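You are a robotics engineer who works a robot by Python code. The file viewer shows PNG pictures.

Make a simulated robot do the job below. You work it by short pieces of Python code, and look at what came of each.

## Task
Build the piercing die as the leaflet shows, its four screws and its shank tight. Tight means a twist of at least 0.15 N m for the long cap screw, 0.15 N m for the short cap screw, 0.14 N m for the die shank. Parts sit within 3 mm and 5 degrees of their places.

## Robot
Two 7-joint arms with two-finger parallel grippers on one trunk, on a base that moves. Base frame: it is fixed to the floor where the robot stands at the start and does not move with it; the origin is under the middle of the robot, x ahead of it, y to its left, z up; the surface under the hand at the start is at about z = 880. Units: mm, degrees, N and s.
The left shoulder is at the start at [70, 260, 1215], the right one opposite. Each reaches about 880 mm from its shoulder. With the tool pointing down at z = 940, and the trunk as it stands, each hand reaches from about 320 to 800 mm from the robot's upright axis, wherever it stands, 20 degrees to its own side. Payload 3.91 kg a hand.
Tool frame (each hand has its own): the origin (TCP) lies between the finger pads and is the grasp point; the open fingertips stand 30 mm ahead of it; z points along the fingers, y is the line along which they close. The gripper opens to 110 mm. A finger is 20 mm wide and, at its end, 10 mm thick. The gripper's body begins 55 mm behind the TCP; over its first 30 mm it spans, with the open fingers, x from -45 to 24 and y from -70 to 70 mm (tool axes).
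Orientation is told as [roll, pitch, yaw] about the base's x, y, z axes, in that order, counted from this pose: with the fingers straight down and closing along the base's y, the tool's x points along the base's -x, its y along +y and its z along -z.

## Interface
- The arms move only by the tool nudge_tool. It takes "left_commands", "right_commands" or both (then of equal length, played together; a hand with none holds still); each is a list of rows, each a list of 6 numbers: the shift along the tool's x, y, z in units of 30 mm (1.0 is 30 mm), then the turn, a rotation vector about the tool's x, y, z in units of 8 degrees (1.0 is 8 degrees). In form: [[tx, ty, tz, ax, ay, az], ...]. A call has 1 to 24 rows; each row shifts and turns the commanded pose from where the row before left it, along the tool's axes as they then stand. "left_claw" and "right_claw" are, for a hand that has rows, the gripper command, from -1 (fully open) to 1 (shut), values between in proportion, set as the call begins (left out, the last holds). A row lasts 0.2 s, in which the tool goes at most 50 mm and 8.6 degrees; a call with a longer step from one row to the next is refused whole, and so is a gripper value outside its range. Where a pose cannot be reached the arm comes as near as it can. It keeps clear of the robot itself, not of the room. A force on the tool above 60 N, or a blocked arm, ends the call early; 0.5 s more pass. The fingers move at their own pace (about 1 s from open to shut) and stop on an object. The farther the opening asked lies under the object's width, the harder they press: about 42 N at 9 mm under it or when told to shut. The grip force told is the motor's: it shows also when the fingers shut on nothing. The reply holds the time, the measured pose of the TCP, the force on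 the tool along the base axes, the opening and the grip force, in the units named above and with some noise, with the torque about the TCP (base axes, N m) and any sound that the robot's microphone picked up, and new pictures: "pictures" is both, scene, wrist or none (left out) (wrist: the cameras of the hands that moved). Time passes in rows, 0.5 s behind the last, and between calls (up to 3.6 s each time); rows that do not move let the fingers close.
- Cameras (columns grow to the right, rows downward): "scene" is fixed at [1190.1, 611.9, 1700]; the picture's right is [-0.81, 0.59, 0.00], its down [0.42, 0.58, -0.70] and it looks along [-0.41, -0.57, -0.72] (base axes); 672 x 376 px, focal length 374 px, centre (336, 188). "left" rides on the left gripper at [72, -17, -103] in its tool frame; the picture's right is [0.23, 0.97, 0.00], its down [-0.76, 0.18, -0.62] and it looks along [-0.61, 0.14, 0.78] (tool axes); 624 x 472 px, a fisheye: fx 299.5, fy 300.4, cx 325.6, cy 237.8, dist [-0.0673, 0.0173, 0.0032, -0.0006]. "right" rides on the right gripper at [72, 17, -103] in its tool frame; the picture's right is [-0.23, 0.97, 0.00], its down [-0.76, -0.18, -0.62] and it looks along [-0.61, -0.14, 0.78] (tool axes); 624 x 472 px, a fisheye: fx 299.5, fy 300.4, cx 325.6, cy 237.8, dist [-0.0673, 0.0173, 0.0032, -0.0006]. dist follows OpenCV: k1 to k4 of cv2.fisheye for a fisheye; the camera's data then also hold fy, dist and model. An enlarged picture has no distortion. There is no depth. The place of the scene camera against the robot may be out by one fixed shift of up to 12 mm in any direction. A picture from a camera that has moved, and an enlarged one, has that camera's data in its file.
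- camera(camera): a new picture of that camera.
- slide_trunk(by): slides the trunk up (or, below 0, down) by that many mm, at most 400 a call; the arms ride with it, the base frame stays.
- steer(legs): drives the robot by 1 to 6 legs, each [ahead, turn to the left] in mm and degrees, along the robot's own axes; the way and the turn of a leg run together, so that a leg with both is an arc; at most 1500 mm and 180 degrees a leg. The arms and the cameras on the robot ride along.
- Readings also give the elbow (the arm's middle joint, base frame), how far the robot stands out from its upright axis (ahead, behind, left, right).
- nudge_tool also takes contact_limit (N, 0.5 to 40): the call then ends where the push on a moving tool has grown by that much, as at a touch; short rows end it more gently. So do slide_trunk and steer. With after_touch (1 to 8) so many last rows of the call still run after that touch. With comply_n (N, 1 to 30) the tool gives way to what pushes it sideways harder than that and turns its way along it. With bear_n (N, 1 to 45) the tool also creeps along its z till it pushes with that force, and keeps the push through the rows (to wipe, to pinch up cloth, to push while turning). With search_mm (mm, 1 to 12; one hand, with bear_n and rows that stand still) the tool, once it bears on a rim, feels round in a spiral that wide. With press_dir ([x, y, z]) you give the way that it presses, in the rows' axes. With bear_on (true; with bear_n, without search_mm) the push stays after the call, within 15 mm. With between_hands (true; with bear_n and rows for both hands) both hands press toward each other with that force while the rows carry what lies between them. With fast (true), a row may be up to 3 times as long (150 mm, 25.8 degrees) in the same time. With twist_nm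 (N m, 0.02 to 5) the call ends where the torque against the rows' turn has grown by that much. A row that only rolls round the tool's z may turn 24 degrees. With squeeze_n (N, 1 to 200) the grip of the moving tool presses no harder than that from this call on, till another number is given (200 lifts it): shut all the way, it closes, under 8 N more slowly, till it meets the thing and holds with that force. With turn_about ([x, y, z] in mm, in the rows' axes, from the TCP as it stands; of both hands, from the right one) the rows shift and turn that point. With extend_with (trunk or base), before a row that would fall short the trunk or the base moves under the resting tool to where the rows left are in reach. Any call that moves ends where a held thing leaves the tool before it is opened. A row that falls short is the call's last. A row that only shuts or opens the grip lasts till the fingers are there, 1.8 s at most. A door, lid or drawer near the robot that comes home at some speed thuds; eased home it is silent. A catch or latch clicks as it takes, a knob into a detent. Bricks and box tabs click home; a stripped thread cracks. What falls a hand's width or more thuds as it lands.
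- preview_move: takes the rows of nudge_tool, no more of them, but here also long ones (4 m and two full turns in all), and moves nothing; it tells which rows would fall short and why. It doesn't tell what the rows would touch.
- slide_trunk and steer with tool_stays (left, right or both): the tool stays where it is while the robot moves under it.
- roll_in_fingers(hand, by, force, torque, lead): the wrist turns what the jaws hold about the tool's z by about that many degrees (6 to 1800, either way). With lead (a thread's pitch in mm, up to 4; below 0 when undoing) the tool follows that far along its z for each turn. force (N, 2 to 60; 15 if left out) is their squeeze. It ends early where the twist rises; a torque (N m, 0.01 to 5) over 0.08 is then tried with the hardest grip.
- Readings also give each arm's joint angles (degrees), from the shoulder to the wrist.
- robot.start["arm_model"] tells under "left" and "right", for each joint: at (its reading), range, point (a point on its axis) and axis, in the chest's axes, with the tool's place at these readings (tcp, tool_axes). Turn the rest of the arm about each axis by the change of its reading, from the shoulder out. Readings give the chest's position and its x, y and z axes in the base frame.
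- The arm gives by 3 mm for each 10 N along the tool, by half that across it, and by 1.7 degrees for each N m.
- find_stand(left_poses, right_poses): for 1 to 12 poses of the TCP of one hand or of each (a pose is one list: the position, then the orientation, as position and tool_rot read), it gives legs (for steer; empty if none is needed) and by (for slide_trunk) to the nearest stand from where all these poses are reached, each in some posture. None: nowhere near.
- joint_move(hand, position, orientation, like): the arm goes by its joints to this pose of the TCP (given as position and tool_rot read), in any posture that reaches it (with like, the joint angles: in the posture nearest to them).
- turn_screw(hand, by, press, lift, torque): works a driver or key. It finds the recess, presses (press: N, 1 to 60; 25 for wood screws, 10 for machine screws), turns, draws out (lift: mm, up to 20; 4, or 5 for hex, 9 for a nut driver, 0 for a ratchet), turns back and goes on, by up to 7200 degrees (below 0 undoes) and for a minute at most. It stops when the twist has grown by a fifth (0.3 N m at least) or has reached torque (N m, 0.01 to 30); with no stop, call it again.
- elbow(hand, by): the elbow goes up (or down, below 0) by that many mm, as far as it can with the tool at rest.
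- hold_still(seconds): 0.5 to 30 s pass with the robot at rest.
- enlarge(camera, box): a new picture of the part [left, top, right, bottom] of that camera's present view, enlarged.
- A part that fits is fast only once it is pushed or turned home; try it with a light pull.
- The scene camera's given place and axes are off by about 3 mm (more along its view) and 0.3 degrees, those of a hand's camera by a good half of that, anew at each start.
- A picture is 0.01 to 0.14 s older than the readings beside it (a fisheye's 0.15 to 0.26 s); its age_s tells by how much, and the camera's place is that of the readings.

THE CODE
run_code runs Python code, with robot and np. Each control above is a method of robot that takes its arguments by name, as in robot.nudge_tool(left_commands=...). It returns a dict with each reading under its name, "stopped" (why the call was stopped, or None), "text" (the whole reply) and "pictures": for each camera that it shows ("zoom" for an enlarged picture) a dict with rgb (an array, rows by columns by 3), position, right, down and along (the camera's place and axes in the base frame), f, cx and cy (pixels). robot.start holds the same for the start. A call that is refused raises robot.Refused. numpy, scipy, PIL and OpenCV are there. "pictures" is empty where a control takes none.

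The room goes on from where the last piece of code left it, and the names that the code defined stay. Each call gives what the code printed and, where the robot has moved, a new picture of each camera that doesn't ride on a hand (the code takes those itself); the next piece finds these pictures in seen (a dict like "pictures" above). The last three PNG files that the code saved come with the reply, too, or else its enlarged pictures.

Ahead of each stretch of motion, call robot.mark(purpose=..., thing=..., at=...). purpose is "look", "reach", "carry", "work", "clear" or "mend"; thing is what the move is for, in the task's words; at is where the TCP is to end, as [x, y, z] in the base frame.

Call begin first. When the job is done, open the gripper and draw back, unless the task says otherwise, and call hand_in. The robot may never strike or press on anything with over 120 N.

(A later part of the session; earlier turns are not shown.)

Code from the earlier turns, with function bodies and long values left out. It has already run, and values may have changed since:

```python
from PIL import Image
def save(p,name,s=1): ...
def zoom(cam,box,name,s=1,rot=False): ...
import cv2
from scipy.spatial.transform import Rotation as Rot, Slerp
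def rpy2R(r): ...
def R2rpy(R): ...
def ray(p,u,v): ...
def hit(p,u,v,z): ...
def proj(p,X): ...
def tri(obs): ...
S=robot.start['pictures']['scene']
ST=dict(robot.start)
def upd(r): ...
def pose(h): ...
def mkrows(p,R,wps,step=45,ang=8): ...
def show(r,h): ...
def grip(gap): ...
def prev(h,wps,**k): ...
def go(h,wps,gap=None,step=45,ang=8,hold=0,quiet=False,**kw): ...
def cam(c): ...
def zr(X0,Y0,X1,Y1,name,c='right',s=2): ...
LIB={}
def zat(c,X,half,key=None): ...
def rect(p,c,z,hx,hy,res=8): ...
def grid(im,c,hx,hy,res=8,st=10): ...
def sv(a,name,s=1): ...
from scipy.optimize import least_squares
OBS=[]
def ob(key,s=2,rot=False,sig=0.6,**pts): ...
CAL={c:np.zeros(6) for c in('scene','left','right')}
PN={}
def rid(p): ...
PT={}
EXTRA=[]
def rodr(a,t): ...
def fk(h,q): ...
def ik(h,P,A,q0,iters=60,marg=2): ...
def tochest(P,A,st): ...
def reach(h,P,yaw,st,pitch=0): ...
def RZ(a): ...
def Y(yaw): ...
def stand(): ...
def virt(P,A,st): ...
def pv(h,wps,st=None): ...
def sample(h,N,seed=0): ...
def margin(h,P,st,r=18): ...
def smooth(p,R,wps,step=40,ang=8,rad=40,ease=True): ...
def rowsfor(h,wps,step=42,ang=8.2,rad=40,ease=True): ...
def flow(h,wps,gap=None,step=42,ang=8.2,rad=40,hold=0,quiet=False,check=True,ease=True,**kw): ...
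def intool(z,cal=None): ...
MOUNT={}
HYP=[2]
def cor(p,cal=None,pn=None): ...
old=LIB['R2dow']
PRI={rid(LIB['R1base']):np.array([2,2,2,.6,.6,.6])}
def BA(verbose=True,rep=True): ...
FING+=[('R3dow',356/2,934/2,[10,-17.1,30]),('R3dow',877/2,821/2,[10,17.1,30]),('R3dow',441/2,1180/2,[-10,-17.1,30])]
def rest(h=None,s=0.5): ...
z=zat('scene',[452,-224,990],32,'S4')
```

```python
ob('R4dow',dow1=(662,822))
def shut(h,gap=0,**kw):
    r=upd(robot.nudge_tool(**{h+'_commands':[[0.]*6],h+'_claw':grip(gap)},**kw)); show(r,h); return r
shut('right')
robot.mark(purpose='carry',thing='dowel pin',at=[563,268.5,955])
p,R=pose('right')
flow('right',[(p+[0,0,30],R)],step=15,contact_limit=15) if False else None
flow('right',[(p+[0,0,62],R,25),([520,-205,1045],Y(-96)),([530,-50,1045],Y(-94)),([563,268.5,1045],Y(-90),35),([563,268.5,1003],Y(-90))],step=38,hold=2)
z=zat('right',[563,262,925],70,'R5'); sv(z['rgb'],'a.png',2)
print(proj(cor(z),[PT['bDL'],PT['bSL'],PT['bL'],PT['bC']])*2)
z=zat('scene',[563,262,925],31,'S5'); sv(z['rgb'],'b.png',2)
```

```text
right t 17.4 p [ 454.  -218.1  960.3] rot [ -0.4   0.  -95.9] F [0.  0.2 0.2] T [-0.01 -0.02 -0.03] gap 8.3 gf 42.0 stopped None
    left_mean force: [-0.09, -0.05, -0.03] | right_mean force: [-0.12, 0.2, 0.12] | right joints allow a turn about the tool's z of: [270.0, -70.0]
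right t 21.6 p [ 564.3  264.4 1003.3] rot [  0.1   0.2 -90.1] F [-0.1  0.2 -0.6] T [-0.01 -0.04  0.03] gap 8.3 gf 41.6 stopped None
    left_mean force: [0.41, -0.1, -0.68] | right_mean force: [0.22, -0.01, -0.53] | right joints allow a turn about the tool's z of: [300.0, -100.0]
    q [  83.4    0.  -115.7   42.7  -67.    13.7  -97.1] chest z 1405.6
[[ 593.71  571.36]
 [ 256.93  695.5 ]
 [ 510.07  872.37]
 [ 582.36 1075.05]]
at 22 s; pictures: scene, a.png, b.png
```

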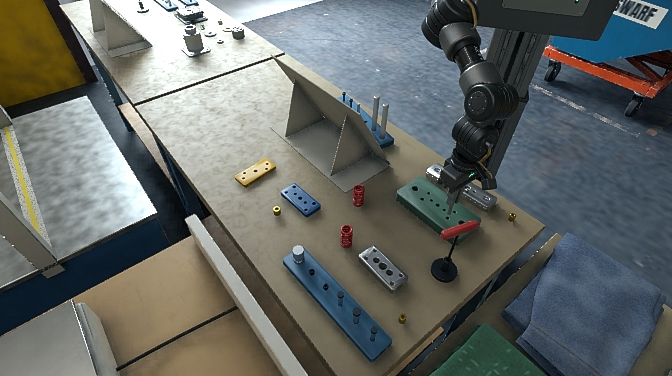

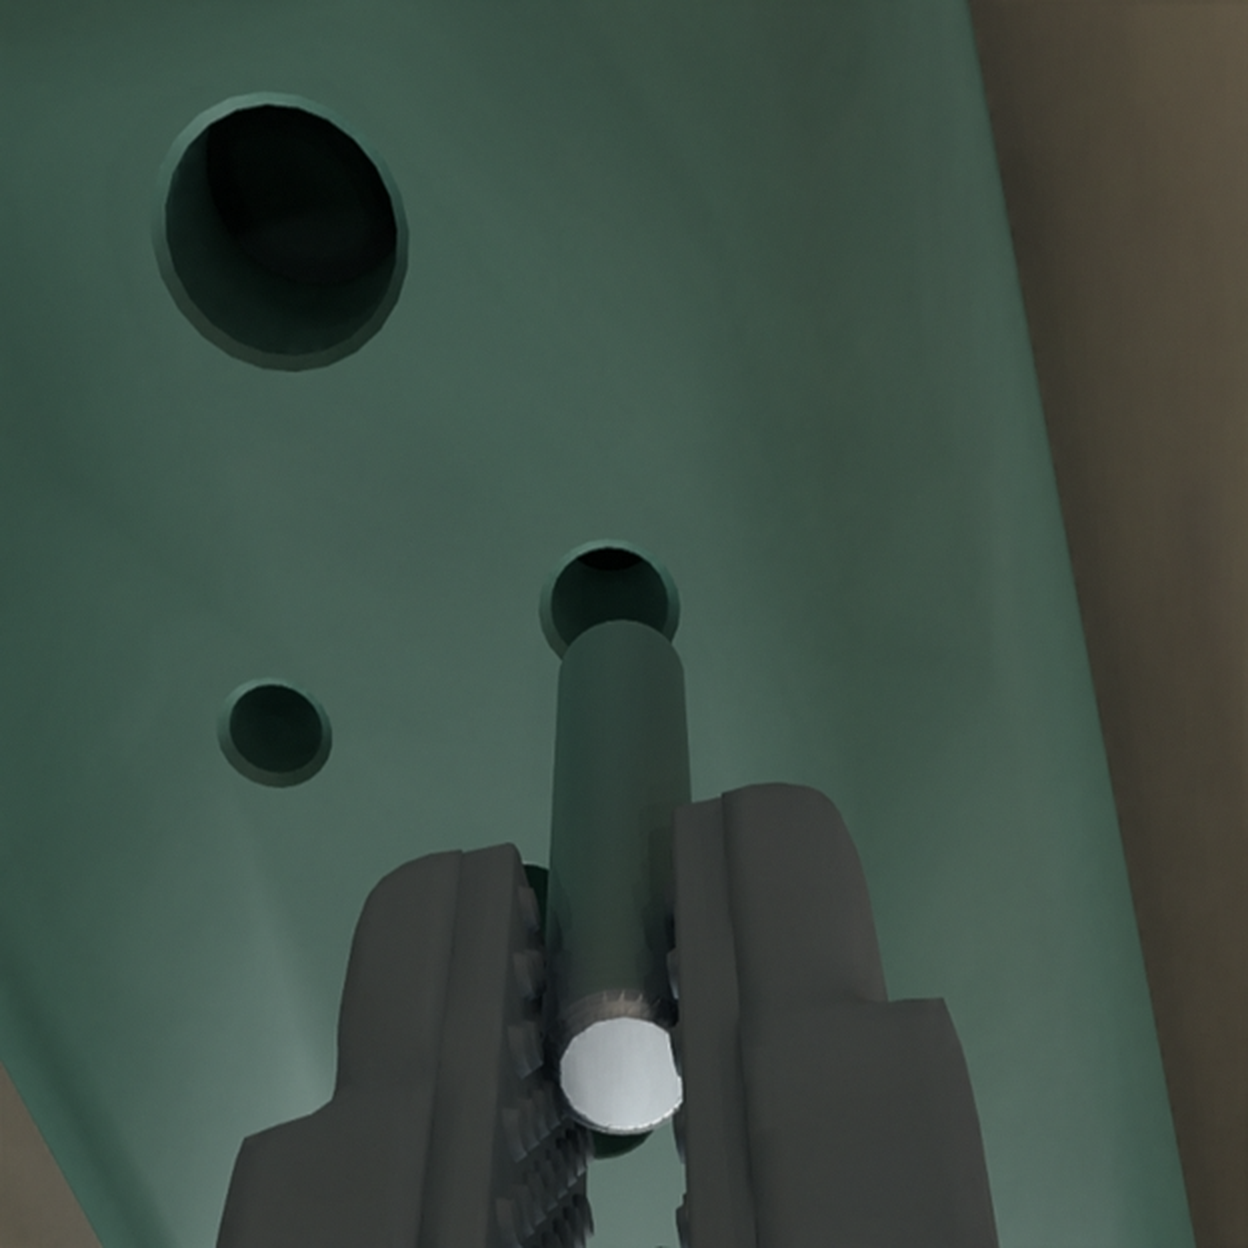

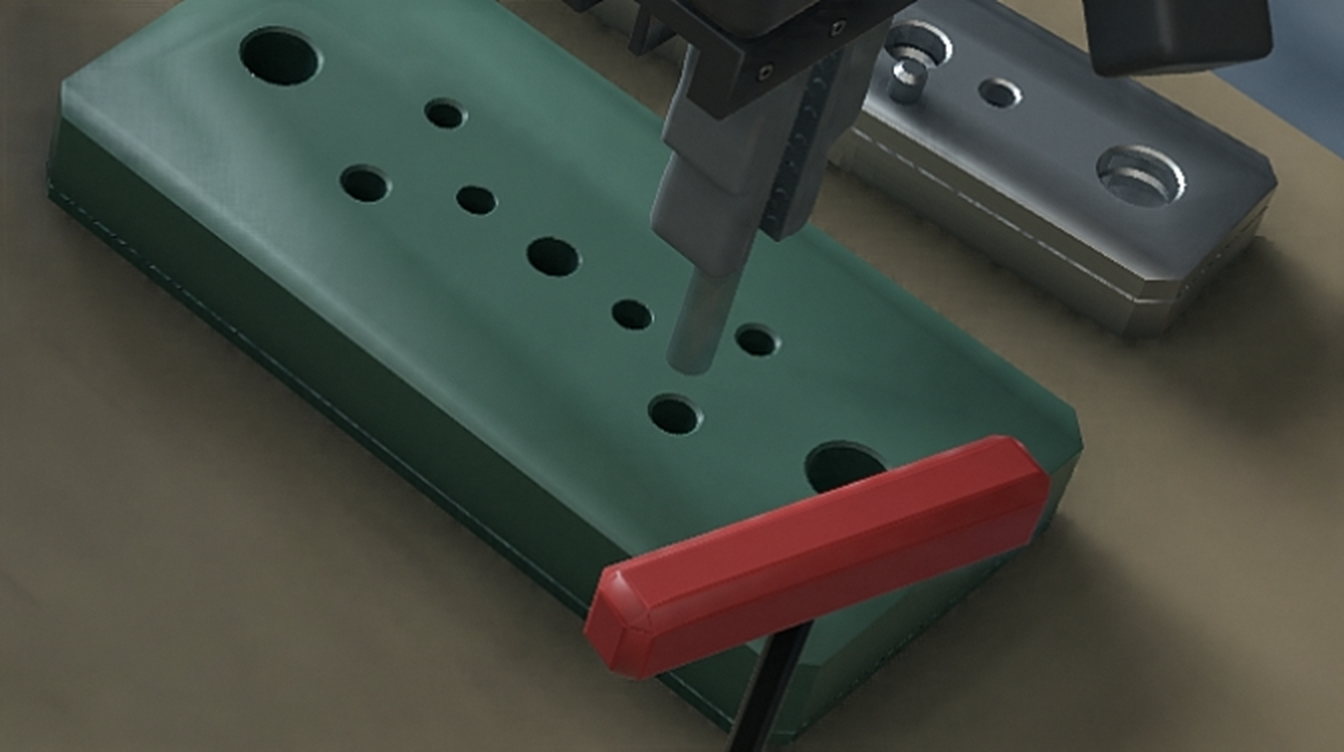

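```python
for k in('R0rack','R1base','R3dow','R4dow','R5'):
    z=LIB[k]; print(k,z['tR'].T@(z['position']-z['tp']),z['position']-z['tp']-z['tR']@MOUNT['right'][0],Rot.from_matrix(np.stack([z['right'],z['down'],z['along']],1)@(z['tR']@MOUNT['right'][1]).T).as_rotvec(degrees=True))
ob('R5',bDL=(609.5,607),bSL=(275,732),bPL=(281,232))
for H in (1,2):
    HYP[0]=H; print('H',H); BA(['dow1','bDL','bSL','bPL','bDR']); 
    for k,v in PN.items(): print('  ',k[0],np.array(k[1:]),v)
print(ST['robot x, y, heading'],ST['chest position'],ST['chest axes'])
```

```text
R0rack [  73.8   16.7 -103.2] [-1.8 -0.3  0.2] [ 0.07  0.   -0.11]
R1base [  72.81   16.71 -104.44] [-1.55 -0.3   0.58] [-0.1  -0.01  0.04]
R3dow [  70.73   16.86 -102.62] [-0.27 -1.25 -0.38] [ 0.04 -0.01 -0.04]
R4dow [  70.05   17.58 -101.93] [ 0.37 -2.   -1.08] [-0.07 -0.05 -0.07]
R5 [  70.69   15.66 -102.63] [-1.35 -1.31 -0.38] [-0.06  0.11 -0.01]
H 1
cost 26.7
scene [ 0.35  2.73  7.96 -0.04  0.17 -0.04] sd [2.55 3.01 2.5  0.13 0.13 0.11]
left [-2.43 -1.44 -1.66  0.04 -0.23  0.05] sd [1.23 1.05 1.14 0.13 0.15 0.12]
right [-0.96  0.61  0.56 -0.    0.09 -0.08] sd [0.37 0.42 0.87 0.12 0.11 0.12]
bDL [561.41 264.61 910.05] [0.6  0.82 1.26]
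bDR [567.17 173.96 909.97] [0.6  0.75 1.24]
bPL [543.15 299.48 910.05] [0.63 0.84 1.39]
bSL [529.65 260.45 910.15] [0.62 0.81 1.25]
dow1 [ 452.9  -219.3   944.86] [0.5  0.65 1.13]
   left [ 455.3  334.6 1229.8] [-0.25 -0.48 -0.01 -0.03 -0.01 -0.06]
   right [ 296.6 -180.2 1282.6] [ 0.9   3.44 -1.09  0.08  1.14 -0.06]
   right [ 305.9  -55.6 1310.6] [ 1.09 -0.48  0.48 -0.05 -0.11  0.01]
   right [ 475.4 -156.5 1117. ] [-0.   -0.1  -0.09  0.04 -0.01  0.02]
   right [ 475.9 -156.2 1116.9] [ 0.06 -0.08 -0.18  0.04 -0.06  0.06]
   right [ 479.1 -150.3 1062.2] [-1.18 -0.03  0.19 -0.    0.01 -0.  ]
   right [ 579.9  334.7 1106.2] [ 0.16  1.03 -0.31  0.04 -0.01 -0.01]
H 2
cost 20.0
scene [-0.62  4.08  6.83 -0.01  0.21  0.03] sd [2.56 2.99 2.26 0.13 0.13 0.11]
left [-1.58 -0.13 -0.61 -0.04 -0.23  0.08] sd [1.09 0.95 1.07 0.12 0.15 0.12]
right [-0.83  0.82  0.44  0.07  0.06 -0.05] sd [0.36 0.42 0.83 0.12 0.11 0.12]
bDL [562.71 265.8  910.24] [0.6  0.72 1.19]
bDR [568.33 175.13 910.21] [0.6  0.68 1.17]
bPL [544.44 300.72 910.22] [0.63 0.73 1.32]
bSL [530.91 261.66 910.3 ] [0.62 0.71 1.18]
dow1 [ 453.36 -218.03  945.36] [0.45 0.63 1.09]
   left [ 455.3  334.6 1229.8] [-0.01 -0.31  0.05 -0.02 -0.02 -0.07]
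   right [ 296.6 -180.2 1282.6] [-0.18  4.3  -0.35 -0.05  1.   -0.07]
   right [ 305.9  -55.6 1310.6] [ 0.51 -0.11  0.18 -0.01 -0.06  0.01]
   right [ 475.4 -156.5 1117. ] [-0.   -0.1  -0.09  0.04 -0.01  0.02]
   right [ 475.9 -156.2 1116.9] [ 0.13 -0.03 -0.24  0.04 -0.05  0.04]
   right [ 479.1 -150.3 1062.2] [-0.29 -0.44  0.31 -0.    0.    0.  ]
   right [ 579.9  334.7 1106.2] [-0.3   0.68 -0.2   0.03  0.01 -0.01]
[-27.7, -9.9, 36.0] [-29.3, -10.8, 1405.6] [[0.8124, 0.5831, 0.0001], [-0.5831, 0.8124, 0.0006], [0.0002, -0.0005, 1.0]]
at 22 s; pictures: none, as the robot has not moved
```

```python
HYP[0]=2
def circ(c,r,R=np.eye(3),n=72):
    t=np.linspace(0,2*np.pi,n+1); return np.array(c,float)+(np.stack([np.cos(t),np.sin(t),0*t],1)*r)@R.T
def draw(z,curves,name=None,s=2,q=None,crop=None,gam=1):
    q=cor(z) if q is None else q
    im=z['rgb'] if gam==1 else (255*(z['rgb']/255.)**gam).astype(np.uint8)
    im=np.array(Image.fromarray(im).resize((int(z['rgb'].shape[1]*s),int(z['rgb'].shape[0]*s)),Image.LANCZOS))
    cols=[(255,255,0),(255,0,255),(0,255,255),(255,80,0),(0,255,0)]
    for i,c in enumerate(curves):
        uv=proj(q,c)*s-.5
        if len(uv)>20:
            for u,v in uv[::2]: cv2.circle(im,(int(round(u)),int(round(v))),1,cols[i%5],-1)
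        elif len(uv)==1: cv2.drawMarker(im,tuple(int(round(x)) for x in uv[0]),cols[i%5],cv2.MARKER_CROSS,10,1)
        else: cv2.polylines(im,[np.round(uv*16).astype(np.int32)],False,cols[i%5],1,cv2.LINE_AA,4)
    if crop is not None: im=im[crop[1]:crop[3],crop[0]:crop[2]]
    if name: Image.fromarray(im).save(name)
    return im
def tpose(z):
    pn=PN.get(rid(z),np.zeros(6)); return z['tp']+pn[:3],Rot.from_rotvec(pn[3:],degrees=True).as_matrix()@z['tR']
z=LIB['R5']; top=hit(intool(z),623/2,1076/2,14.9); print('top in tool',top)
tp,tR=tpose(z)
# length from the near rim of the lower end
for L in (56,58,60,62): print(L,proj(intool(z),top+[5*.97,5*.23,L])*2, proj(cor(LIB['S5']),tp+tR@(top+[0,0,L]))*2)
print('hole in tool',tR.T@(PT['bDL']-tp))
cs=[circ(tp+tR@(top+[0,0,58]),5,tR),circ(tp+tR@top,3.8,tR),circ(PT['bDL'],6.2)]
a=draw(z,cs,crop=(400,480,850,1200)); b=draw(LIB['S5'],cs,s=4,crop=(1150,300,1650,1020))
sv(np.hstack([a,b]),'a.png')
```

```text
top in tool [ 0.65 -0.23 14.9 ]
56 [[622.93 640.49]] [[693.9  353.23]]
58 [[622.91 630.82]] [[691.92 359.15]]
60 [[622.9  621.31]] [[689.95 365.04]]
62 [[622.88 611.97]] [[687.99 370.93]]
hole in tool [ 0.34 -1.44 92.86]
at 22 s; pictures: a.png
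```

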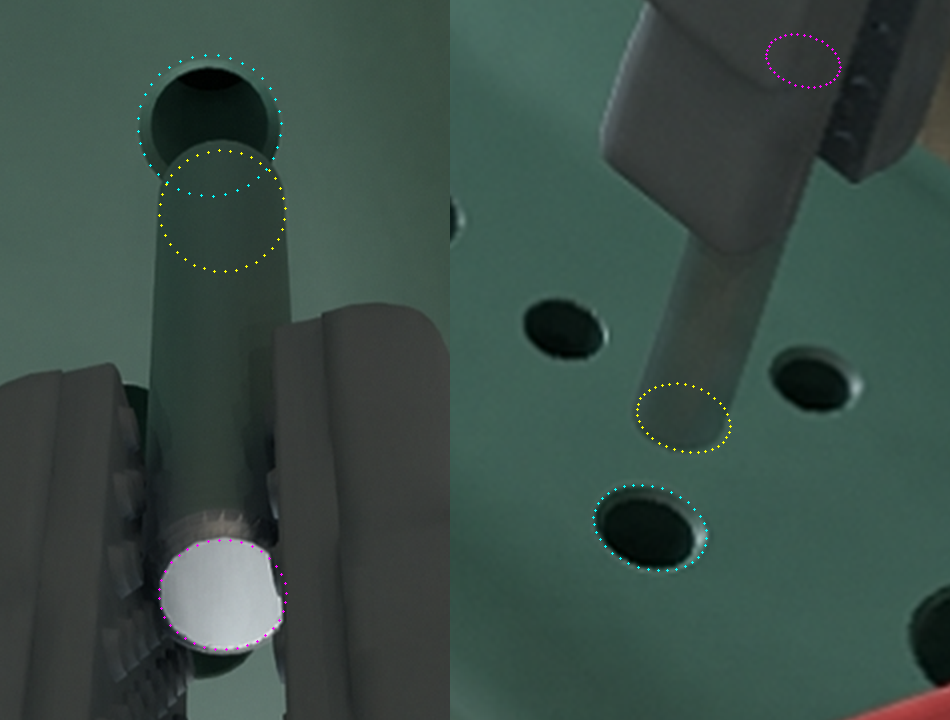

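```python
def trow(h,rows,gap=None,quiet=False,**kw):
    """rows in tool mm and degrees"""
    rr=[[r[0]/30,r[1]/30,r[2]/30]+[a/8 for a in (list(r[3:])+[0,0,0])[:3]] for r in rows]
    a={h+'_commands':[[float(x) for x in r] for r in rr]}
    if gap is not None: a[h+'_claw']=grip(gap)
    r=upd(robot.nudge_tool(**a,**kw))
    if not quiet: show(r,h)
    return r
def show(r,h):
    mf=r.get(h+'_mean force')
    print(h,'t',r['time_s'],'p',np.array(r[h+'_position']),'rot',np.array(r[h+'_tool_rot']),'F',np.array(mf if mf is not None else r[h+'_wrist_force']),'T',np.array(r[h+'_wrist_torque']),'gap',r[h+'_finger_gap'],'gf',r[h+'_finger_force'],'stopped',r['stopped'])
    ks=tuple(k for k in r.keys() if k in robot.start)+('left_mean force','right_mean force')
    ex=[l for l in r['text'].split('\n') if not any(l.startswith(k+':') for k in ks) and 'joints allow' not in l]
    if ex: print('   ',' | '.join(ex))
robot.mark(purpose='work',thing='dowel pin',at=[563,264,962])
r=trow('right',[[-.2,-.6,4.5]]*2+[[0,0,4]]*10,contact_limit=10)
```

```text
right t 24.8 p [562.1 264.5 957.9] rot [  0.1  -0.3 -90.4] F [ 0.  -1.3  0.2] T [-0.11  0.02  0.03] gap 8.3 gf 41.8 stopped stopped in row 12 (right hand): the force on the tool changed by as much as was asked; the commanded pose now lies on the row's line, as far along as the tool got
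    stopped in row 12 (right hand): the force on the tool changed by as much as was asked; the commanded pose now lies on the row's line, as far along as the tool got
at 25 s; pictures: scene
```

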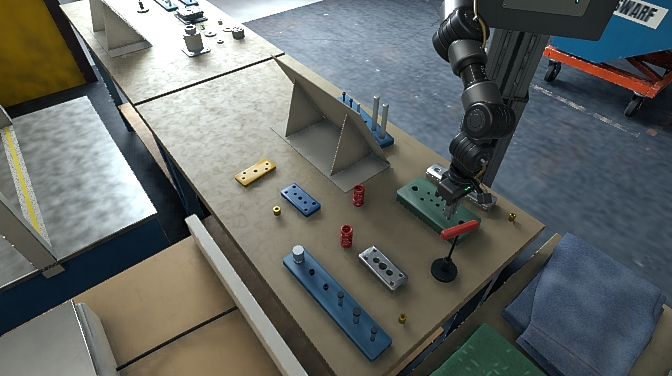

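```python
r=trow('right',[[0,0,0]]*5,bear_n=25)
z=zat('right',[563,262,925],70,'R6'); 
tp,tR=tpose(z); print('top in tool',hit(intool(z),623/2,1076/2,14.9))
cs=[circ(tp+tR@top,3.8,tR),circ(PT['bDL'],6.2)]
a=draw(z,cs,crop=(300,400,950,1248)); z=zat('scene',[563,262,925],31,'S6'); b=draw(z,cs,s=4,crop=(1050,300,1650,1148))
sv(np.hstack([a,b]),'a.png')
```

```text
right t 26.0 p [562.  265.8 956.1] rot [  0.5   0.1 -90.4] F [-1.54 -4.41 17.13] T [-0.13  0.15  0.  ] gap 8.3 gf 41.9 stopped None
top in tool [-24.71  -4.31  14.9 ]
at 26 s; pictures: scene, a.png
```

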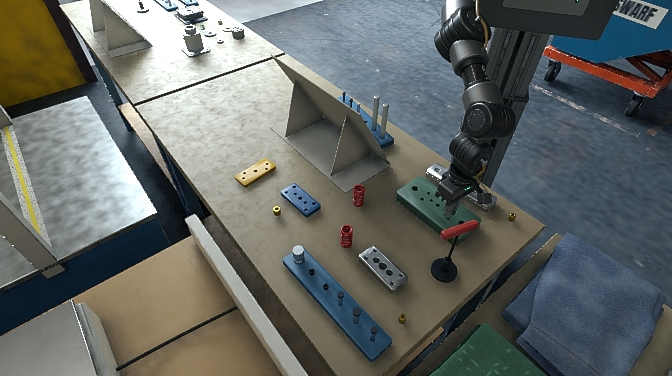

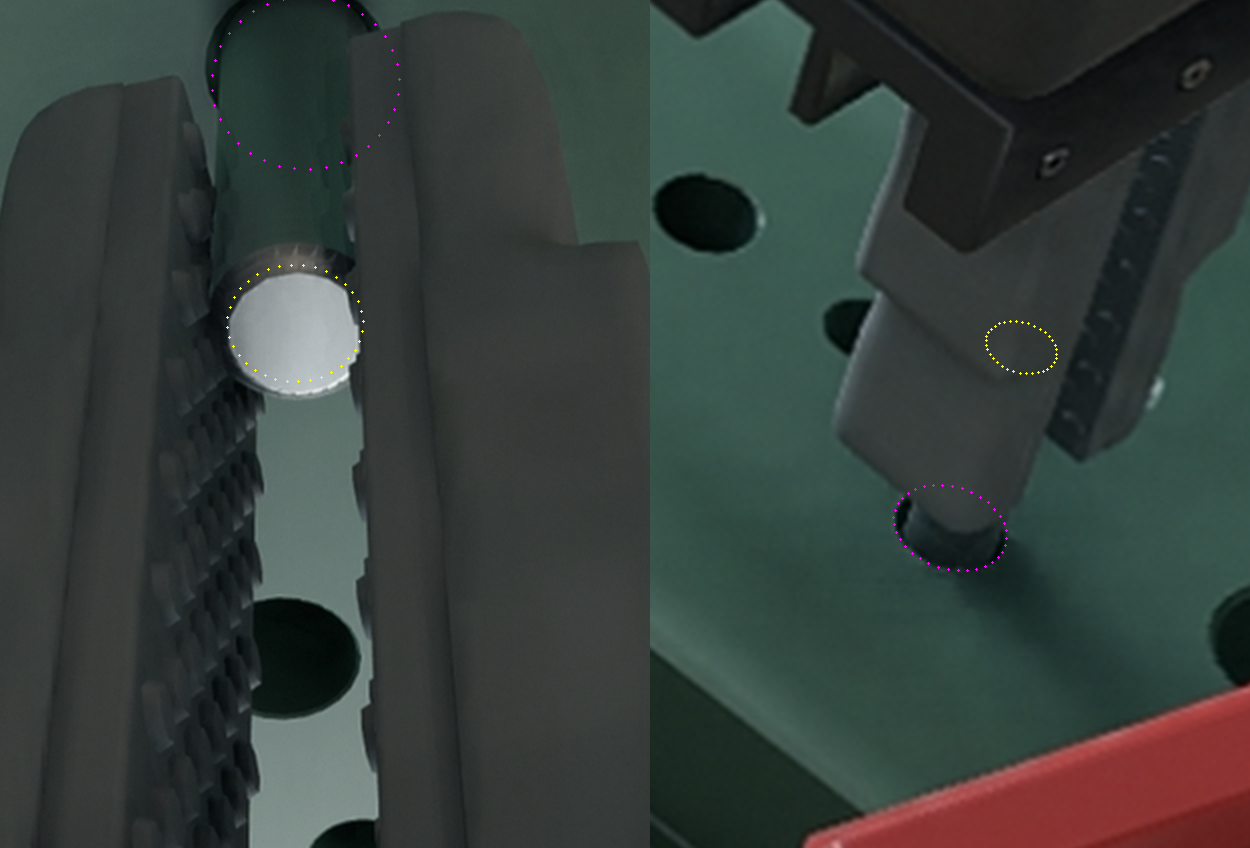

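```python
def opn(h,gap,**kw):
    r=upd(robot.nudge_tool(**{h+'_commands':[[0.]*6],h+'_claw':grip(gap)},**kw)); return r
print(PT['dow2'])
robot.mark(purpose='clear',thing='dowel pin',at=[562,265,1010])
opn('right',28); p,R=pose('right')
robot.mark(purpose='reach',thing='dowel pin',at=[447.5,-269.7,960])
flow('right',[(p+[0,0,65],R,30),([535,-50,1045],Y(-94)),([520,-250,1040],Y(-96)),([447.5,-272,1030],Y(-96),30),([447.5,-272,992],Y(-96))],step=42,hold=1)
flow('right',[([447.3,-270,981],Y(-96)),([447.3,-270,959],Y(-96))],step=12,hold=2,contact_limit=6)
z=zat('right',PT['dow2']-[0,0,10],55,'R7'); draw(z,[circ(PT['dow2'],3.8),circ(PT['ls1'],6.5)],'a.png',s=1.5)
tp,tR=tpose(z); print(tR.T@(PT['dow2']-tp),proj(cor(z),PT['dow2'])*1.5)
```

```text
[ 447.5  -269.38  945.65]
right t 32.1 p [ 448.8 -270.7  979. ] rot [  0.3   0.2 -95.8] F [ 1.  -0.5  0.3] T [ 0.03  0.01 -0.01] gap 28.6 gf 0.1 stopped None
    q [  74.    87.9 -117.5  126.2  -52.6  -24.7 -108.6] chest z 1406.2
right t 33.5 p [ 447.2 -271.5  959.5] rot [ -0.2   0.  -96. ] F [-0.17  0.13 -0.03] T [ 0.02  0.02 -0.01] gap 28.6 gf 0.0 stopped None
    q [  71.1   85.7 -118.9  123.5  -48.   -25.2 -110. ] chest z 1406.1
[ 2.14  0.12 13.84] [[450.18 556.04]]
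at 33 s; pictures: scene, a.png
```

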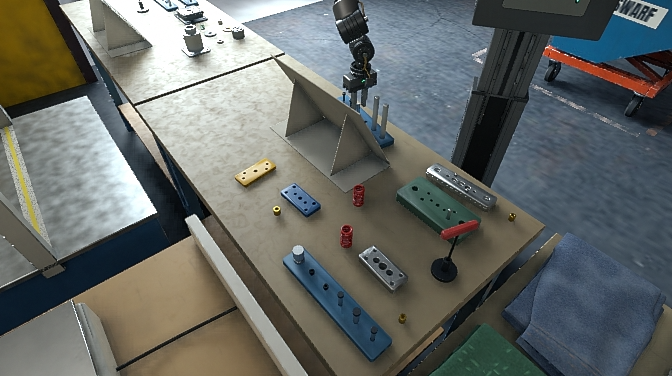

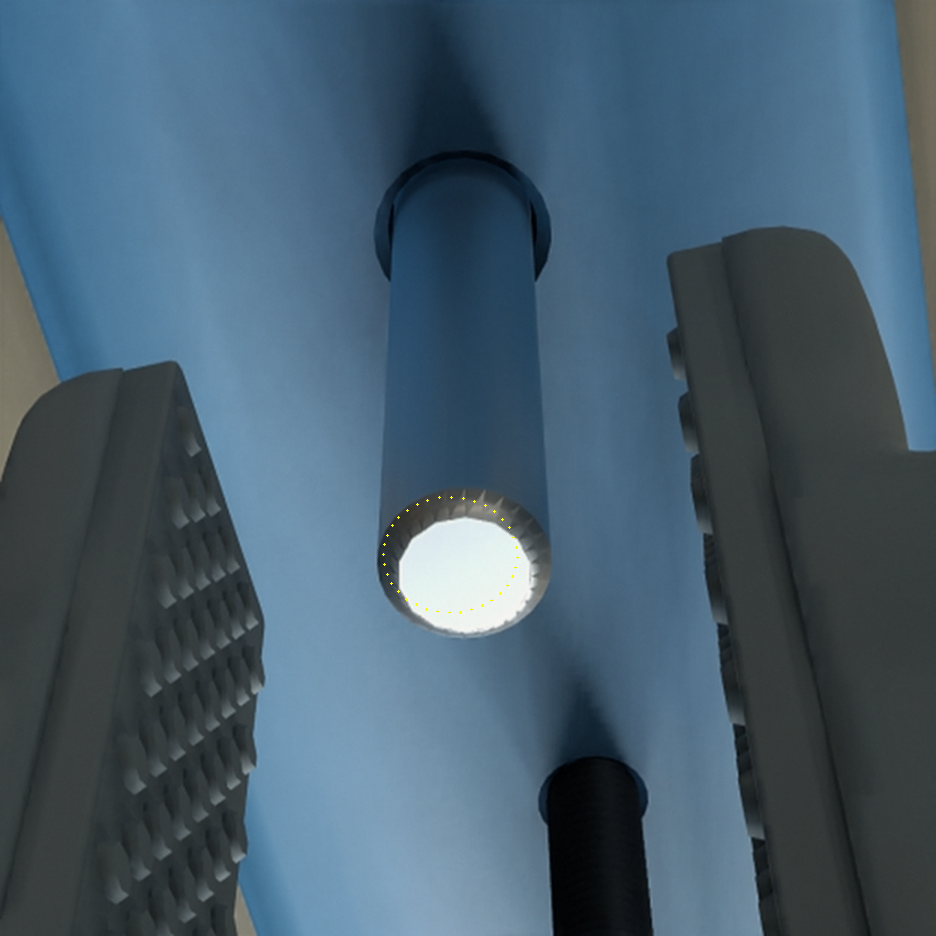

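```python
ob('R7',s=1.5,dow2=(466,576))
LOG=[]
def flow(h,wps,gap=None,step=42,ang=8.2,rad=40,hold=0,quiet=False,check=True,ease=True,**kw):
    p0,R0_=pose(h); q0=list(ST[h+'_tool_rot'])
    rows=rowsfor(h,wps,step,ang,rad,ease)+[[0.]*6]*hold
    if check and len(rows)<=24:
        t=robot.preview_move(**{h+'_commands':rows})['text']
        if not t.startswith('every row'): print('NOT MOVED:',t); raise RuntimeError('short')
    if len(rows)>24: print('rows',len(rows))
    while rows:
        a={h+'_commands':rows[:24]}; rows=rows[24:]
        if gap is not None: a[h+'_claw']=grip(gap)
        r=upd(robot.nudge_tool(**a,**kw))
        if r['stopped']: break
    LOG.append((h,p0,q0,np.array(wps[-1][0],float),np.array(r[h+'_position']),r[h+'_tool_rot']))
    if not quiet:
        show(r,h); print('    from',p0,np.array(q0),'err',np.array(r[h+'_position'])-wps[-1][0],'q',np.array(r[h+'_joint angles']).round(0),'chest z',r['chest position'][2])
    return r
shut('right')
robot.mark(purpose='carry',thing='dowel pin',at=[568,175,957])
p,R=pose('right')
flow('right',[(p+[0,0,62],R,25),([520,-250,1045],Y(-96)),([530,-50,1045],Y(-94)),([568.5,176,1045],Y(-90),35),([568.5,176,1005],Y(-90))],step=38,hold=2)
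z=zat('right',[568,172,925],70,'R8'); sv(z['rgb'],'a.png',2)
print(proj(cor(z),[PT['bDR'],PT['bSR'],PT['bR'],PT['bC']])*2)
```

```text
right t 34.0 p [ 447.4 -271.6  959.3] rot [ -0.2   0.  -96. ] F [ 0.01 -0.12  0.24] T [-0.02  0.01 -0.01] gap 8.6 gf 42.2 stopped None
right t 37.9 p [ 566.8  175.8 1004.4] rot [  0.3   0.1 -90.1] F [-0.02 -0.05 -0.76] T [0.03 0.   0.03] gap 8.6 gf 42.1 stopped None
    from [ 447.4 -271.6  959.3] [ -0.2   0.  -96. ] err [-1.7 -0.2 -0.6] q [  84.   18. -108.   70.  -69.    1.  -91.] chest z 1406.3
[[630.91 580.51]
 [299.39 712.93]
 [377.91 406.45]
 [274.47 110.8 ]]
at 38 s; pictures: scene, a.png
```

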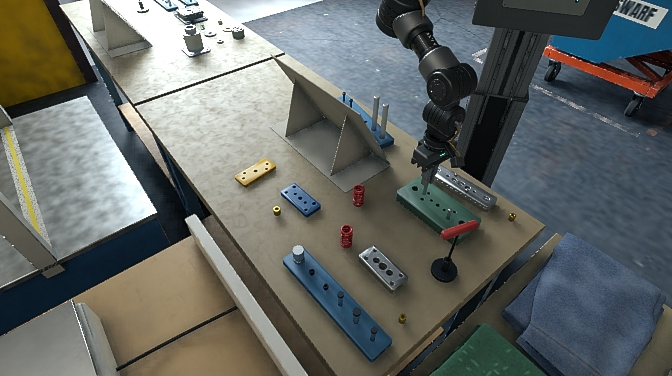

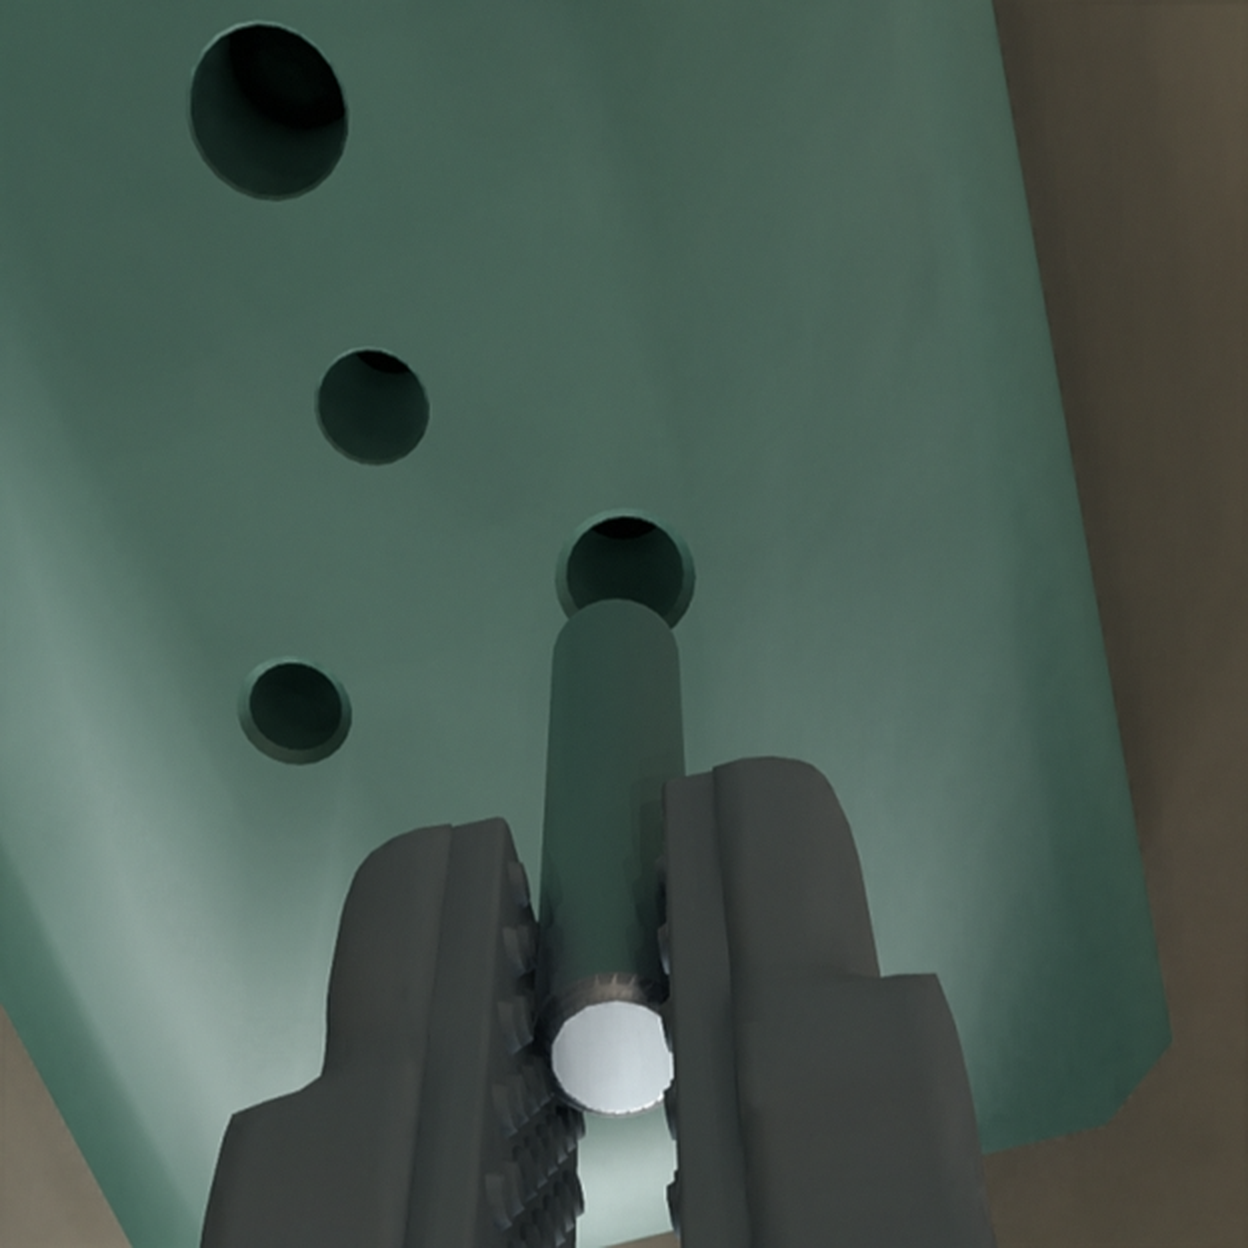

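```python
ob('R8',bDR=(625.5,576),bSR=(295,710),bR=(372,406),bC=(269,110))
BA(['bDR','bDL','bC','dow2'],rep=False)
z=LIB['R8']; tp,tR=tpose(z)
top=hit(intool(z),615/2,1057/2,14.0); hole=tR.T@(PT['bDR']-tp); print(top,hole)
d=hole-top
robot.mark(purpose='work',thing='dowel pin',at=[568,175,957])
r=trow('right',[[d[0]/2,d[1]/2,4.5]]*2+[[0,0,4]]*11,contact_limit=12)
```

```text
cost 22.5
bC [549.59 217.02 909.76] [0.5  0.56 1.07]
bDL [562.51 265.83 909.69] [0.52 0.61 1.09]
bDR [568.18 175.21 909.67] [0.48 0.57 1.07]
dow2 [ 447.59 -269.98  945.52] [0.44 0.74 1.08]
[ 0.8  -0.11 14.  ] [-0.6   0.6  94.87]
right t 41.3 p [569.1 175.3 958.9] rot [ -0.2  -0.1 -90. ] F [-2.3 -0.6  2.2] T [0.   0.13 0.01] gap 8.6 gf 42.0 stopped stopped in row 13 (right hand): the force on the tool changed by as much as was asked; the commanded pose now lies on the row's line, as far along as the tool got
    stopped in row 13 (right hand): the force on the tool changed by as much as was asked; the commanded pose now lies on the row's line, as far along as the tool got
at 41 s; pictures: scene
```

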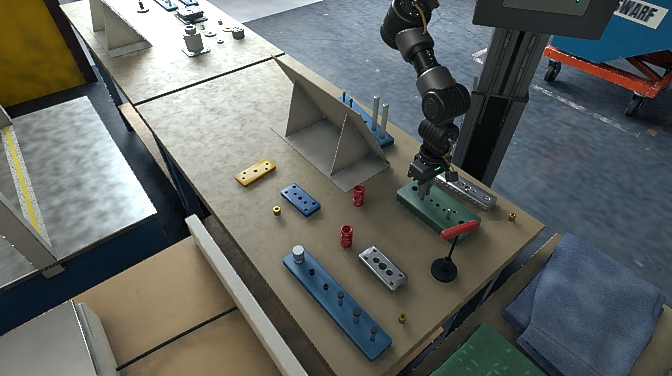

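```python
r=trow('right',[[0,0,0]]*4,bear_n=20)
robot.mark(purpose='clear',thing='dowel pin',at=[447,51,1290])
r=opn('right',30); show(r,'right'); p,R=pose('right')
flow('right',[(p+[0,0,90],R,50),([450,50,1290],Y(-80))],hold=1)
z=zat('scene',[555,220,925],31,'S9')
cs=[circ(PT[n]+[0,0,34],3.8) for n in('bDL','bDR')]
draw(z,cs,'a.png')
zz=dict(robot.enlarge(camera='scene',box=[60,40,260,260])['pictures']['zoom'],cam='scene')
f0=hit(cor(zz),447/2,313/2,0); print('foot',f0)
for zt in (150,180,200,230,260): print(zt,hit(cor(zz),406/2,226/2,zt))
```

```text
right t 42.2 p [568.6 175.6 958.7] rot [  0.2  -0.2 -90.2] F [-1.67 -1.84 14.29] T [-0.1   0.04  0.04] gap 8.6 gf 42.0 stopped None
right t 44.3 p [568.5 175.1 957.9] rot [ -0.5  -0.4 -90.1] F [-0.36 -0.38 -0.12] T [-0.03  0.   -0.02] gap 30.3 gf 0.0 stopped None
right t 46.9 p [ 445.2   46.7 1279.2] rot [  0.8   0.6 -80. ] F [-0.1  1.  -0.2] T [ 0.02 -0.01  0.01] gap 30.3 gf 0.0 stopped None
    from [568.5 175.1 957.9] [ -0.5  -0.4 -90.1] err [ -4.8  -3.3 -10.8] q [ 127.   35. -111.  130.  -72.   23.  -62.] chest z 1407.6
foot [ 1107.64 -2079.93     0.  ]
150 [ 1101.5  -2206.83   150.  ]
180 [ 1103.22 -2152.     180.  ]
200 [ 1104.36 -2115.45   200.  ]
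230 [ 1106.08 -2060.62   230.  ]
260 [ 1107.8 -2005.8   260. ]
at 47 s; pictures: scene, a.png
```

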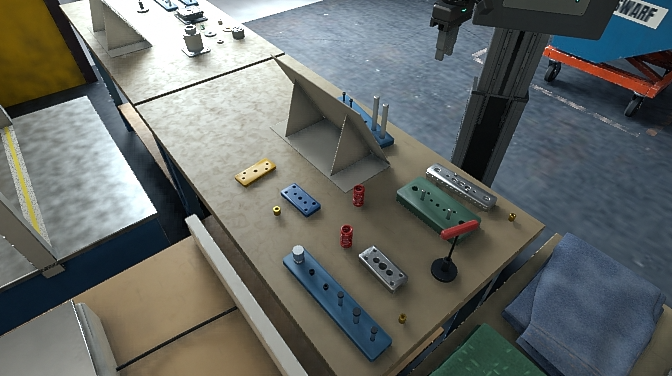

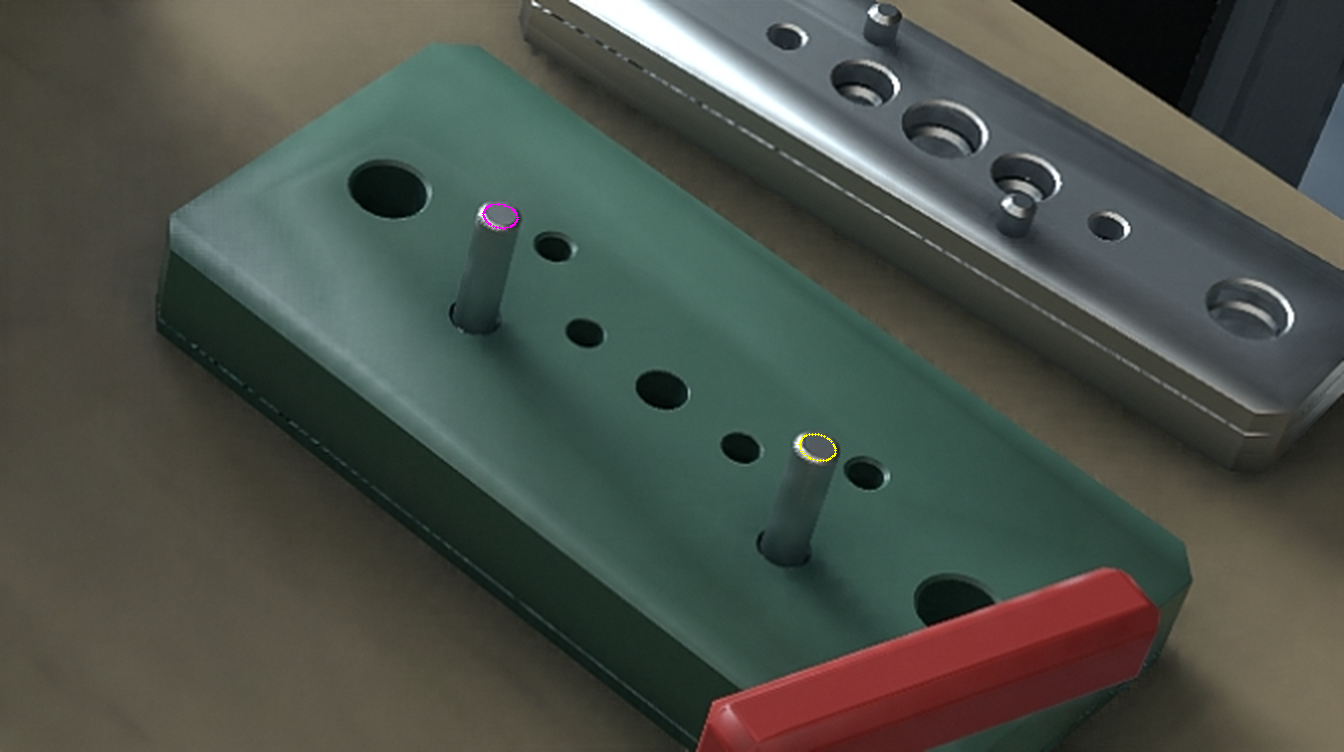

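```python
r=rest(); show(r,'right'); show(r,'left')
for n in('dC','dDL','dDR','dSL','dSR','bush2','tC','bPL','bPR'): print(n,PT[n])
Sc=cor(S)
T=dict(block=[801,275,920],bush2=[851,400,925],bush1=[922,-46,925],bush3=[398,358,925],strip=[846,-42,920],base=[550,217,945],baseH=[550,217,1030],baseHH=[550,217,1100],spr1=[713,67,950],spr2=[830,159,950],top=[420,193,920],p3=[940,400,960],p1=[949,295,960],sh=[961,136,950],yel=[896,-228,915])
for tz in (100,150,200):
    print('trunk',tz,'   '+' '.join('%6s'%n for n in T))
    for hd in (40,30,20,10,0,-10,-20,-30,-40,-50,-60):
        print('  %6d    '%hd+' '.join('%6d'%margin('left',P,(165,20,hd,tz),15) for P in T.values()))
```

```text
right t 47.4 p [ 445.5   47.  1279.1] rot [  0.6   0.4 -80. ] F [ 0.09  0.07 -0.36] T [ 0.01  0.   -0.01] gap 30.3 gf 0.1 stopped None
left t 47.4 p [ 193.3  582.5 1317. ] rot [-0.1  0.  35.7] F [-0.3  -0.23 -0.01] T [0.02 0.01 0.05] gap 110.0 gf 0.1 stopped None
dC [799.44 273.09 900.23]
dDL [812.94 322.12 901.  ]
dDR [818.35 231.1  900.77]
dSL [781.29 318.21 900.27]
dSR [786.17 226.42 900.33]
bush2 [848.06 396.78 897.34]
tC [422.65 193.7  901.49]
bPL [544.17 300.84 909.58]
bPR [554.83 133.2  909.58]
trunk 100     block  bush2  bush1  bush3  strip   base  baseH baseHH   spr1   spr2    top     p3     p1     sh    yel
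      40        -1     -1     -1     21     -1      7      6     10     -1     -1     10     -1     -1     -1     -1
      30        -1     -1     -1     21     -1     17     16     17     -1     -1     13     -1     -1     -1     -1
      20        -1     -1     -1     12     -1     21     23     19     -1     -1     17     -1     -1     -1     -1
      10        16     -1     -1      4     -1     24     22     19     11     -1      9     -1     -1     -1     -1
       0        20     17     -1     -1     -1     18     12      9     22     20      2     -1     -1     -1     -1
     -10        21     21     -1     -1     -1     10      2      0     18     21     -1     -1     -1     -1     -1
     -20        25     23     -1     -1     22      3     -1     -1     22     10     -1     11     11     -1     -1
     -30        23     24     17     -1     22     -1     -1     -1     11     20     -1     18     20     20     -1
     -40        24     28     17     -1     21     -1     -1     -1     20     22     -1     18     19     20     -1
     -50        41     45     24     -1     22     -1     -1     -1     18     17     -1     45     19     20     22
     -60        37     -1     22     -1     24     -1     -1     -1     13     37     -1     47     45     19     24
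trunk 150     block  bush2  bush1  bush3  strip   base  baseH baseHH   spr1   spr2    top     p3     p1     sh    yel
      40        -1     -1     -1     23     -1      7      8      8     -1     -1     10     -1     -1     -1     -1
      30        -1     -1     -1     22     -1     16     17     17     -1     -1     14     -1     -1     -1     -1
      20        -1     -1     -1     18     -1     24     19     26     -1     -1     20     -1     -1     -1     -1
      10        14     -1     -1     11     -1     19     23     22      9     -1     16     -1     -1     -1     -1
       0        25      0     -1      7     -1     22     16     11     20     17     10     -1     -1     -1     -1
     -10        26     26     -1      4     -1     14      7      0     23     22      5     -1     -1     -1     -1
     -20        24     27     -1      3     21     10     -1     -1     25     22      1     -1     10     -1     -1
     -30        29     28      7     -1     23      5     -1     -1     24     26     -1     22     25     22     -1
     -40        33     35     24     -1     26      2     -1     -1     21     23     -1     25     26     26     -1
     -50        47     52     27     -1     26      2     -1     -1     23     28     -1     35     29     26     16
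     -60        44     -1     30     -1     31     -1     -1     -1     19     42     -1     53     52     29     25
trunk 200     block  bush2  bush1  bush3  strip   base  baseH baseHH   spr1   spr2    top     p3     p1     sh    yel
      40        -1     -1     -1     21     -1      8      5      8     -1     -1     12     -1     -1     -1     -1
      30        -1     -1     -1     21     -1     16     16     17     -1     -1     16     -1     -1     -1     -1
      20        -1     -1     -1     22     -1     23     25     23     -1     -1     19     -1     -1     -1     -1
      10        -1     -1     -1     19     -1     24     24     15      8     -1     20     -1     -1     -1     -1
       0        24     -1     -1     15     -1     16     17     13     22     14     15     -1     -1     -1     -1
     -10        29     19     -1     13     -1     24     12      5     24     26     14     -1     -1     -1     -1
     -20        28     28     -1     12     -1     19      6     -1     24     23     10     -1     -1     -1     -1
     -30        34     35     -1     -1     25     14      0     -1     24     30      7     21     22     11     -1
     -40        37     42     26     -1     28     11     -1     -1     28     27      7     28     31     27     -1
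     -50        51     59     31     -1     27     10     -1     -1     29     36     -1     40     36     32      1
     -60        52     -1     32     -1     34     -1     -1     -1     26     49     -1     50     57     37     29
at 47 s; pictures: scene
```

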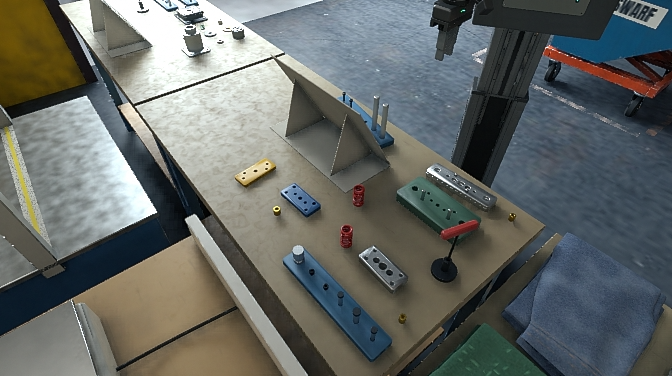

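```python
k=cor(LIB['R1base']); s9=cor(LIB['S5'])
print('key ends',tri([(k,1032/2,990/2),(s9,1015/2,462/2)]),tri([(k,708/2,1170/2),(s9,612/2,603/2)]))
print('stand',hit(cor(LIB['L0key']),1030/2,620/2,920),hit(cor(LIB['L0key']),1038/2,484/2,890))
st=(165,32,-11,190)
yb=-86.7
print(pv('left',[([800,273,1000],Y(yb)),([800,273,917],Y(yb)),([800,273,990],Y(yb)),([550,217,1000],Y(yb)),([550,217,945],Y(yb)),([550,217,1000],Y(yb)),([848,397,990],Y(yb)),([848,397,922],Y(yb)),([848,397,990],Y(yb)),([548,240,990],Y(yb)),([548,240,950],Y(yb)),([548,240,990],Y(yb)),([398,358,990],Y(yb)),([398,358,922],Y(yb))],st))
```

```text
key ends (array([ 633.27,  372.08, 1050.17]), [0.24, 0.24]) (array([ 716.18,  350.66, 1049.09]), [0.02, 0.02])
stand [685.79 366.   920.  ] [677.36 364.59 890.  ]
left hand would fall short: row 13 (row 13: joint 3, 4 at its end (1 is at the shoulder); short by 73.0 mm and 0.0 degrees; another posture of the arm reaches the last pose; with extend_with the robot looks for a place from which the rows are in reach)
at 47 s; pictures: scene
```

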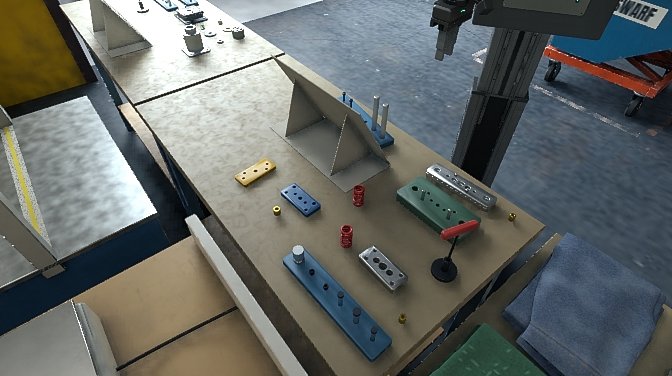

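```python
robot.mark(purpose='reach',thing='die block',at=[800,273,917])
r=upd(robot.steer(legs=[[202,-47]])); show(r,'left'); print(r['robot x, y, heading'],r['chest position'])
flow('left',[([801,273,1090],Y(yb),60),([801,273,1000],Y(yb))],gap=76,hold=2)
z=zat('left',[800,273,900],105,'L1'); sv(z['rgb'],'a.png',2)
ns=['dDL','dDR','dSL','dSR','dL','dC','dR']; print(dict(zip(ns,(proj(cor(z),[PT[n] for n in ns])*2).round())))
```

```text
left t 50.0 p [ 745.6  279.4 1318.8] rot [  0.    0.  -10.9] F [ 0.4 -0.1 -0.7] T [-0.01 -0.02 -0.01] gap 110.0 gf 0.1 stopped None
[158.1, 32.5, -10.9] [160.9, 34.9, 1407.0]
left t 53.1 p [800.7 271.2 999.5] rot [ -0.2   0.1 -86.7] F [-0.07 -0.41 -0.17] T [ 0.    0.03 -0.02] gap 76.0 gf 0.1 stopped None
    from [ 745.6  279.4 1318.8] [  0.    0.  -10.9] err [-0.3 -1.8 -0.5] q [  91.   32. -127.   75.  -55.   10.   59.] chest z 1407.7
{'dDL': array([845., 418.]), 'dDR': array([ 675., 1011.]), 'dSL': array([603., 371.]), 'dSR': array([486., 986.]), 'dL': array([677., 588.]), 'dC': array([639., 746.]), 'dR': array([607., 884.])}
at 53 s; pictures: scene, a.png
```

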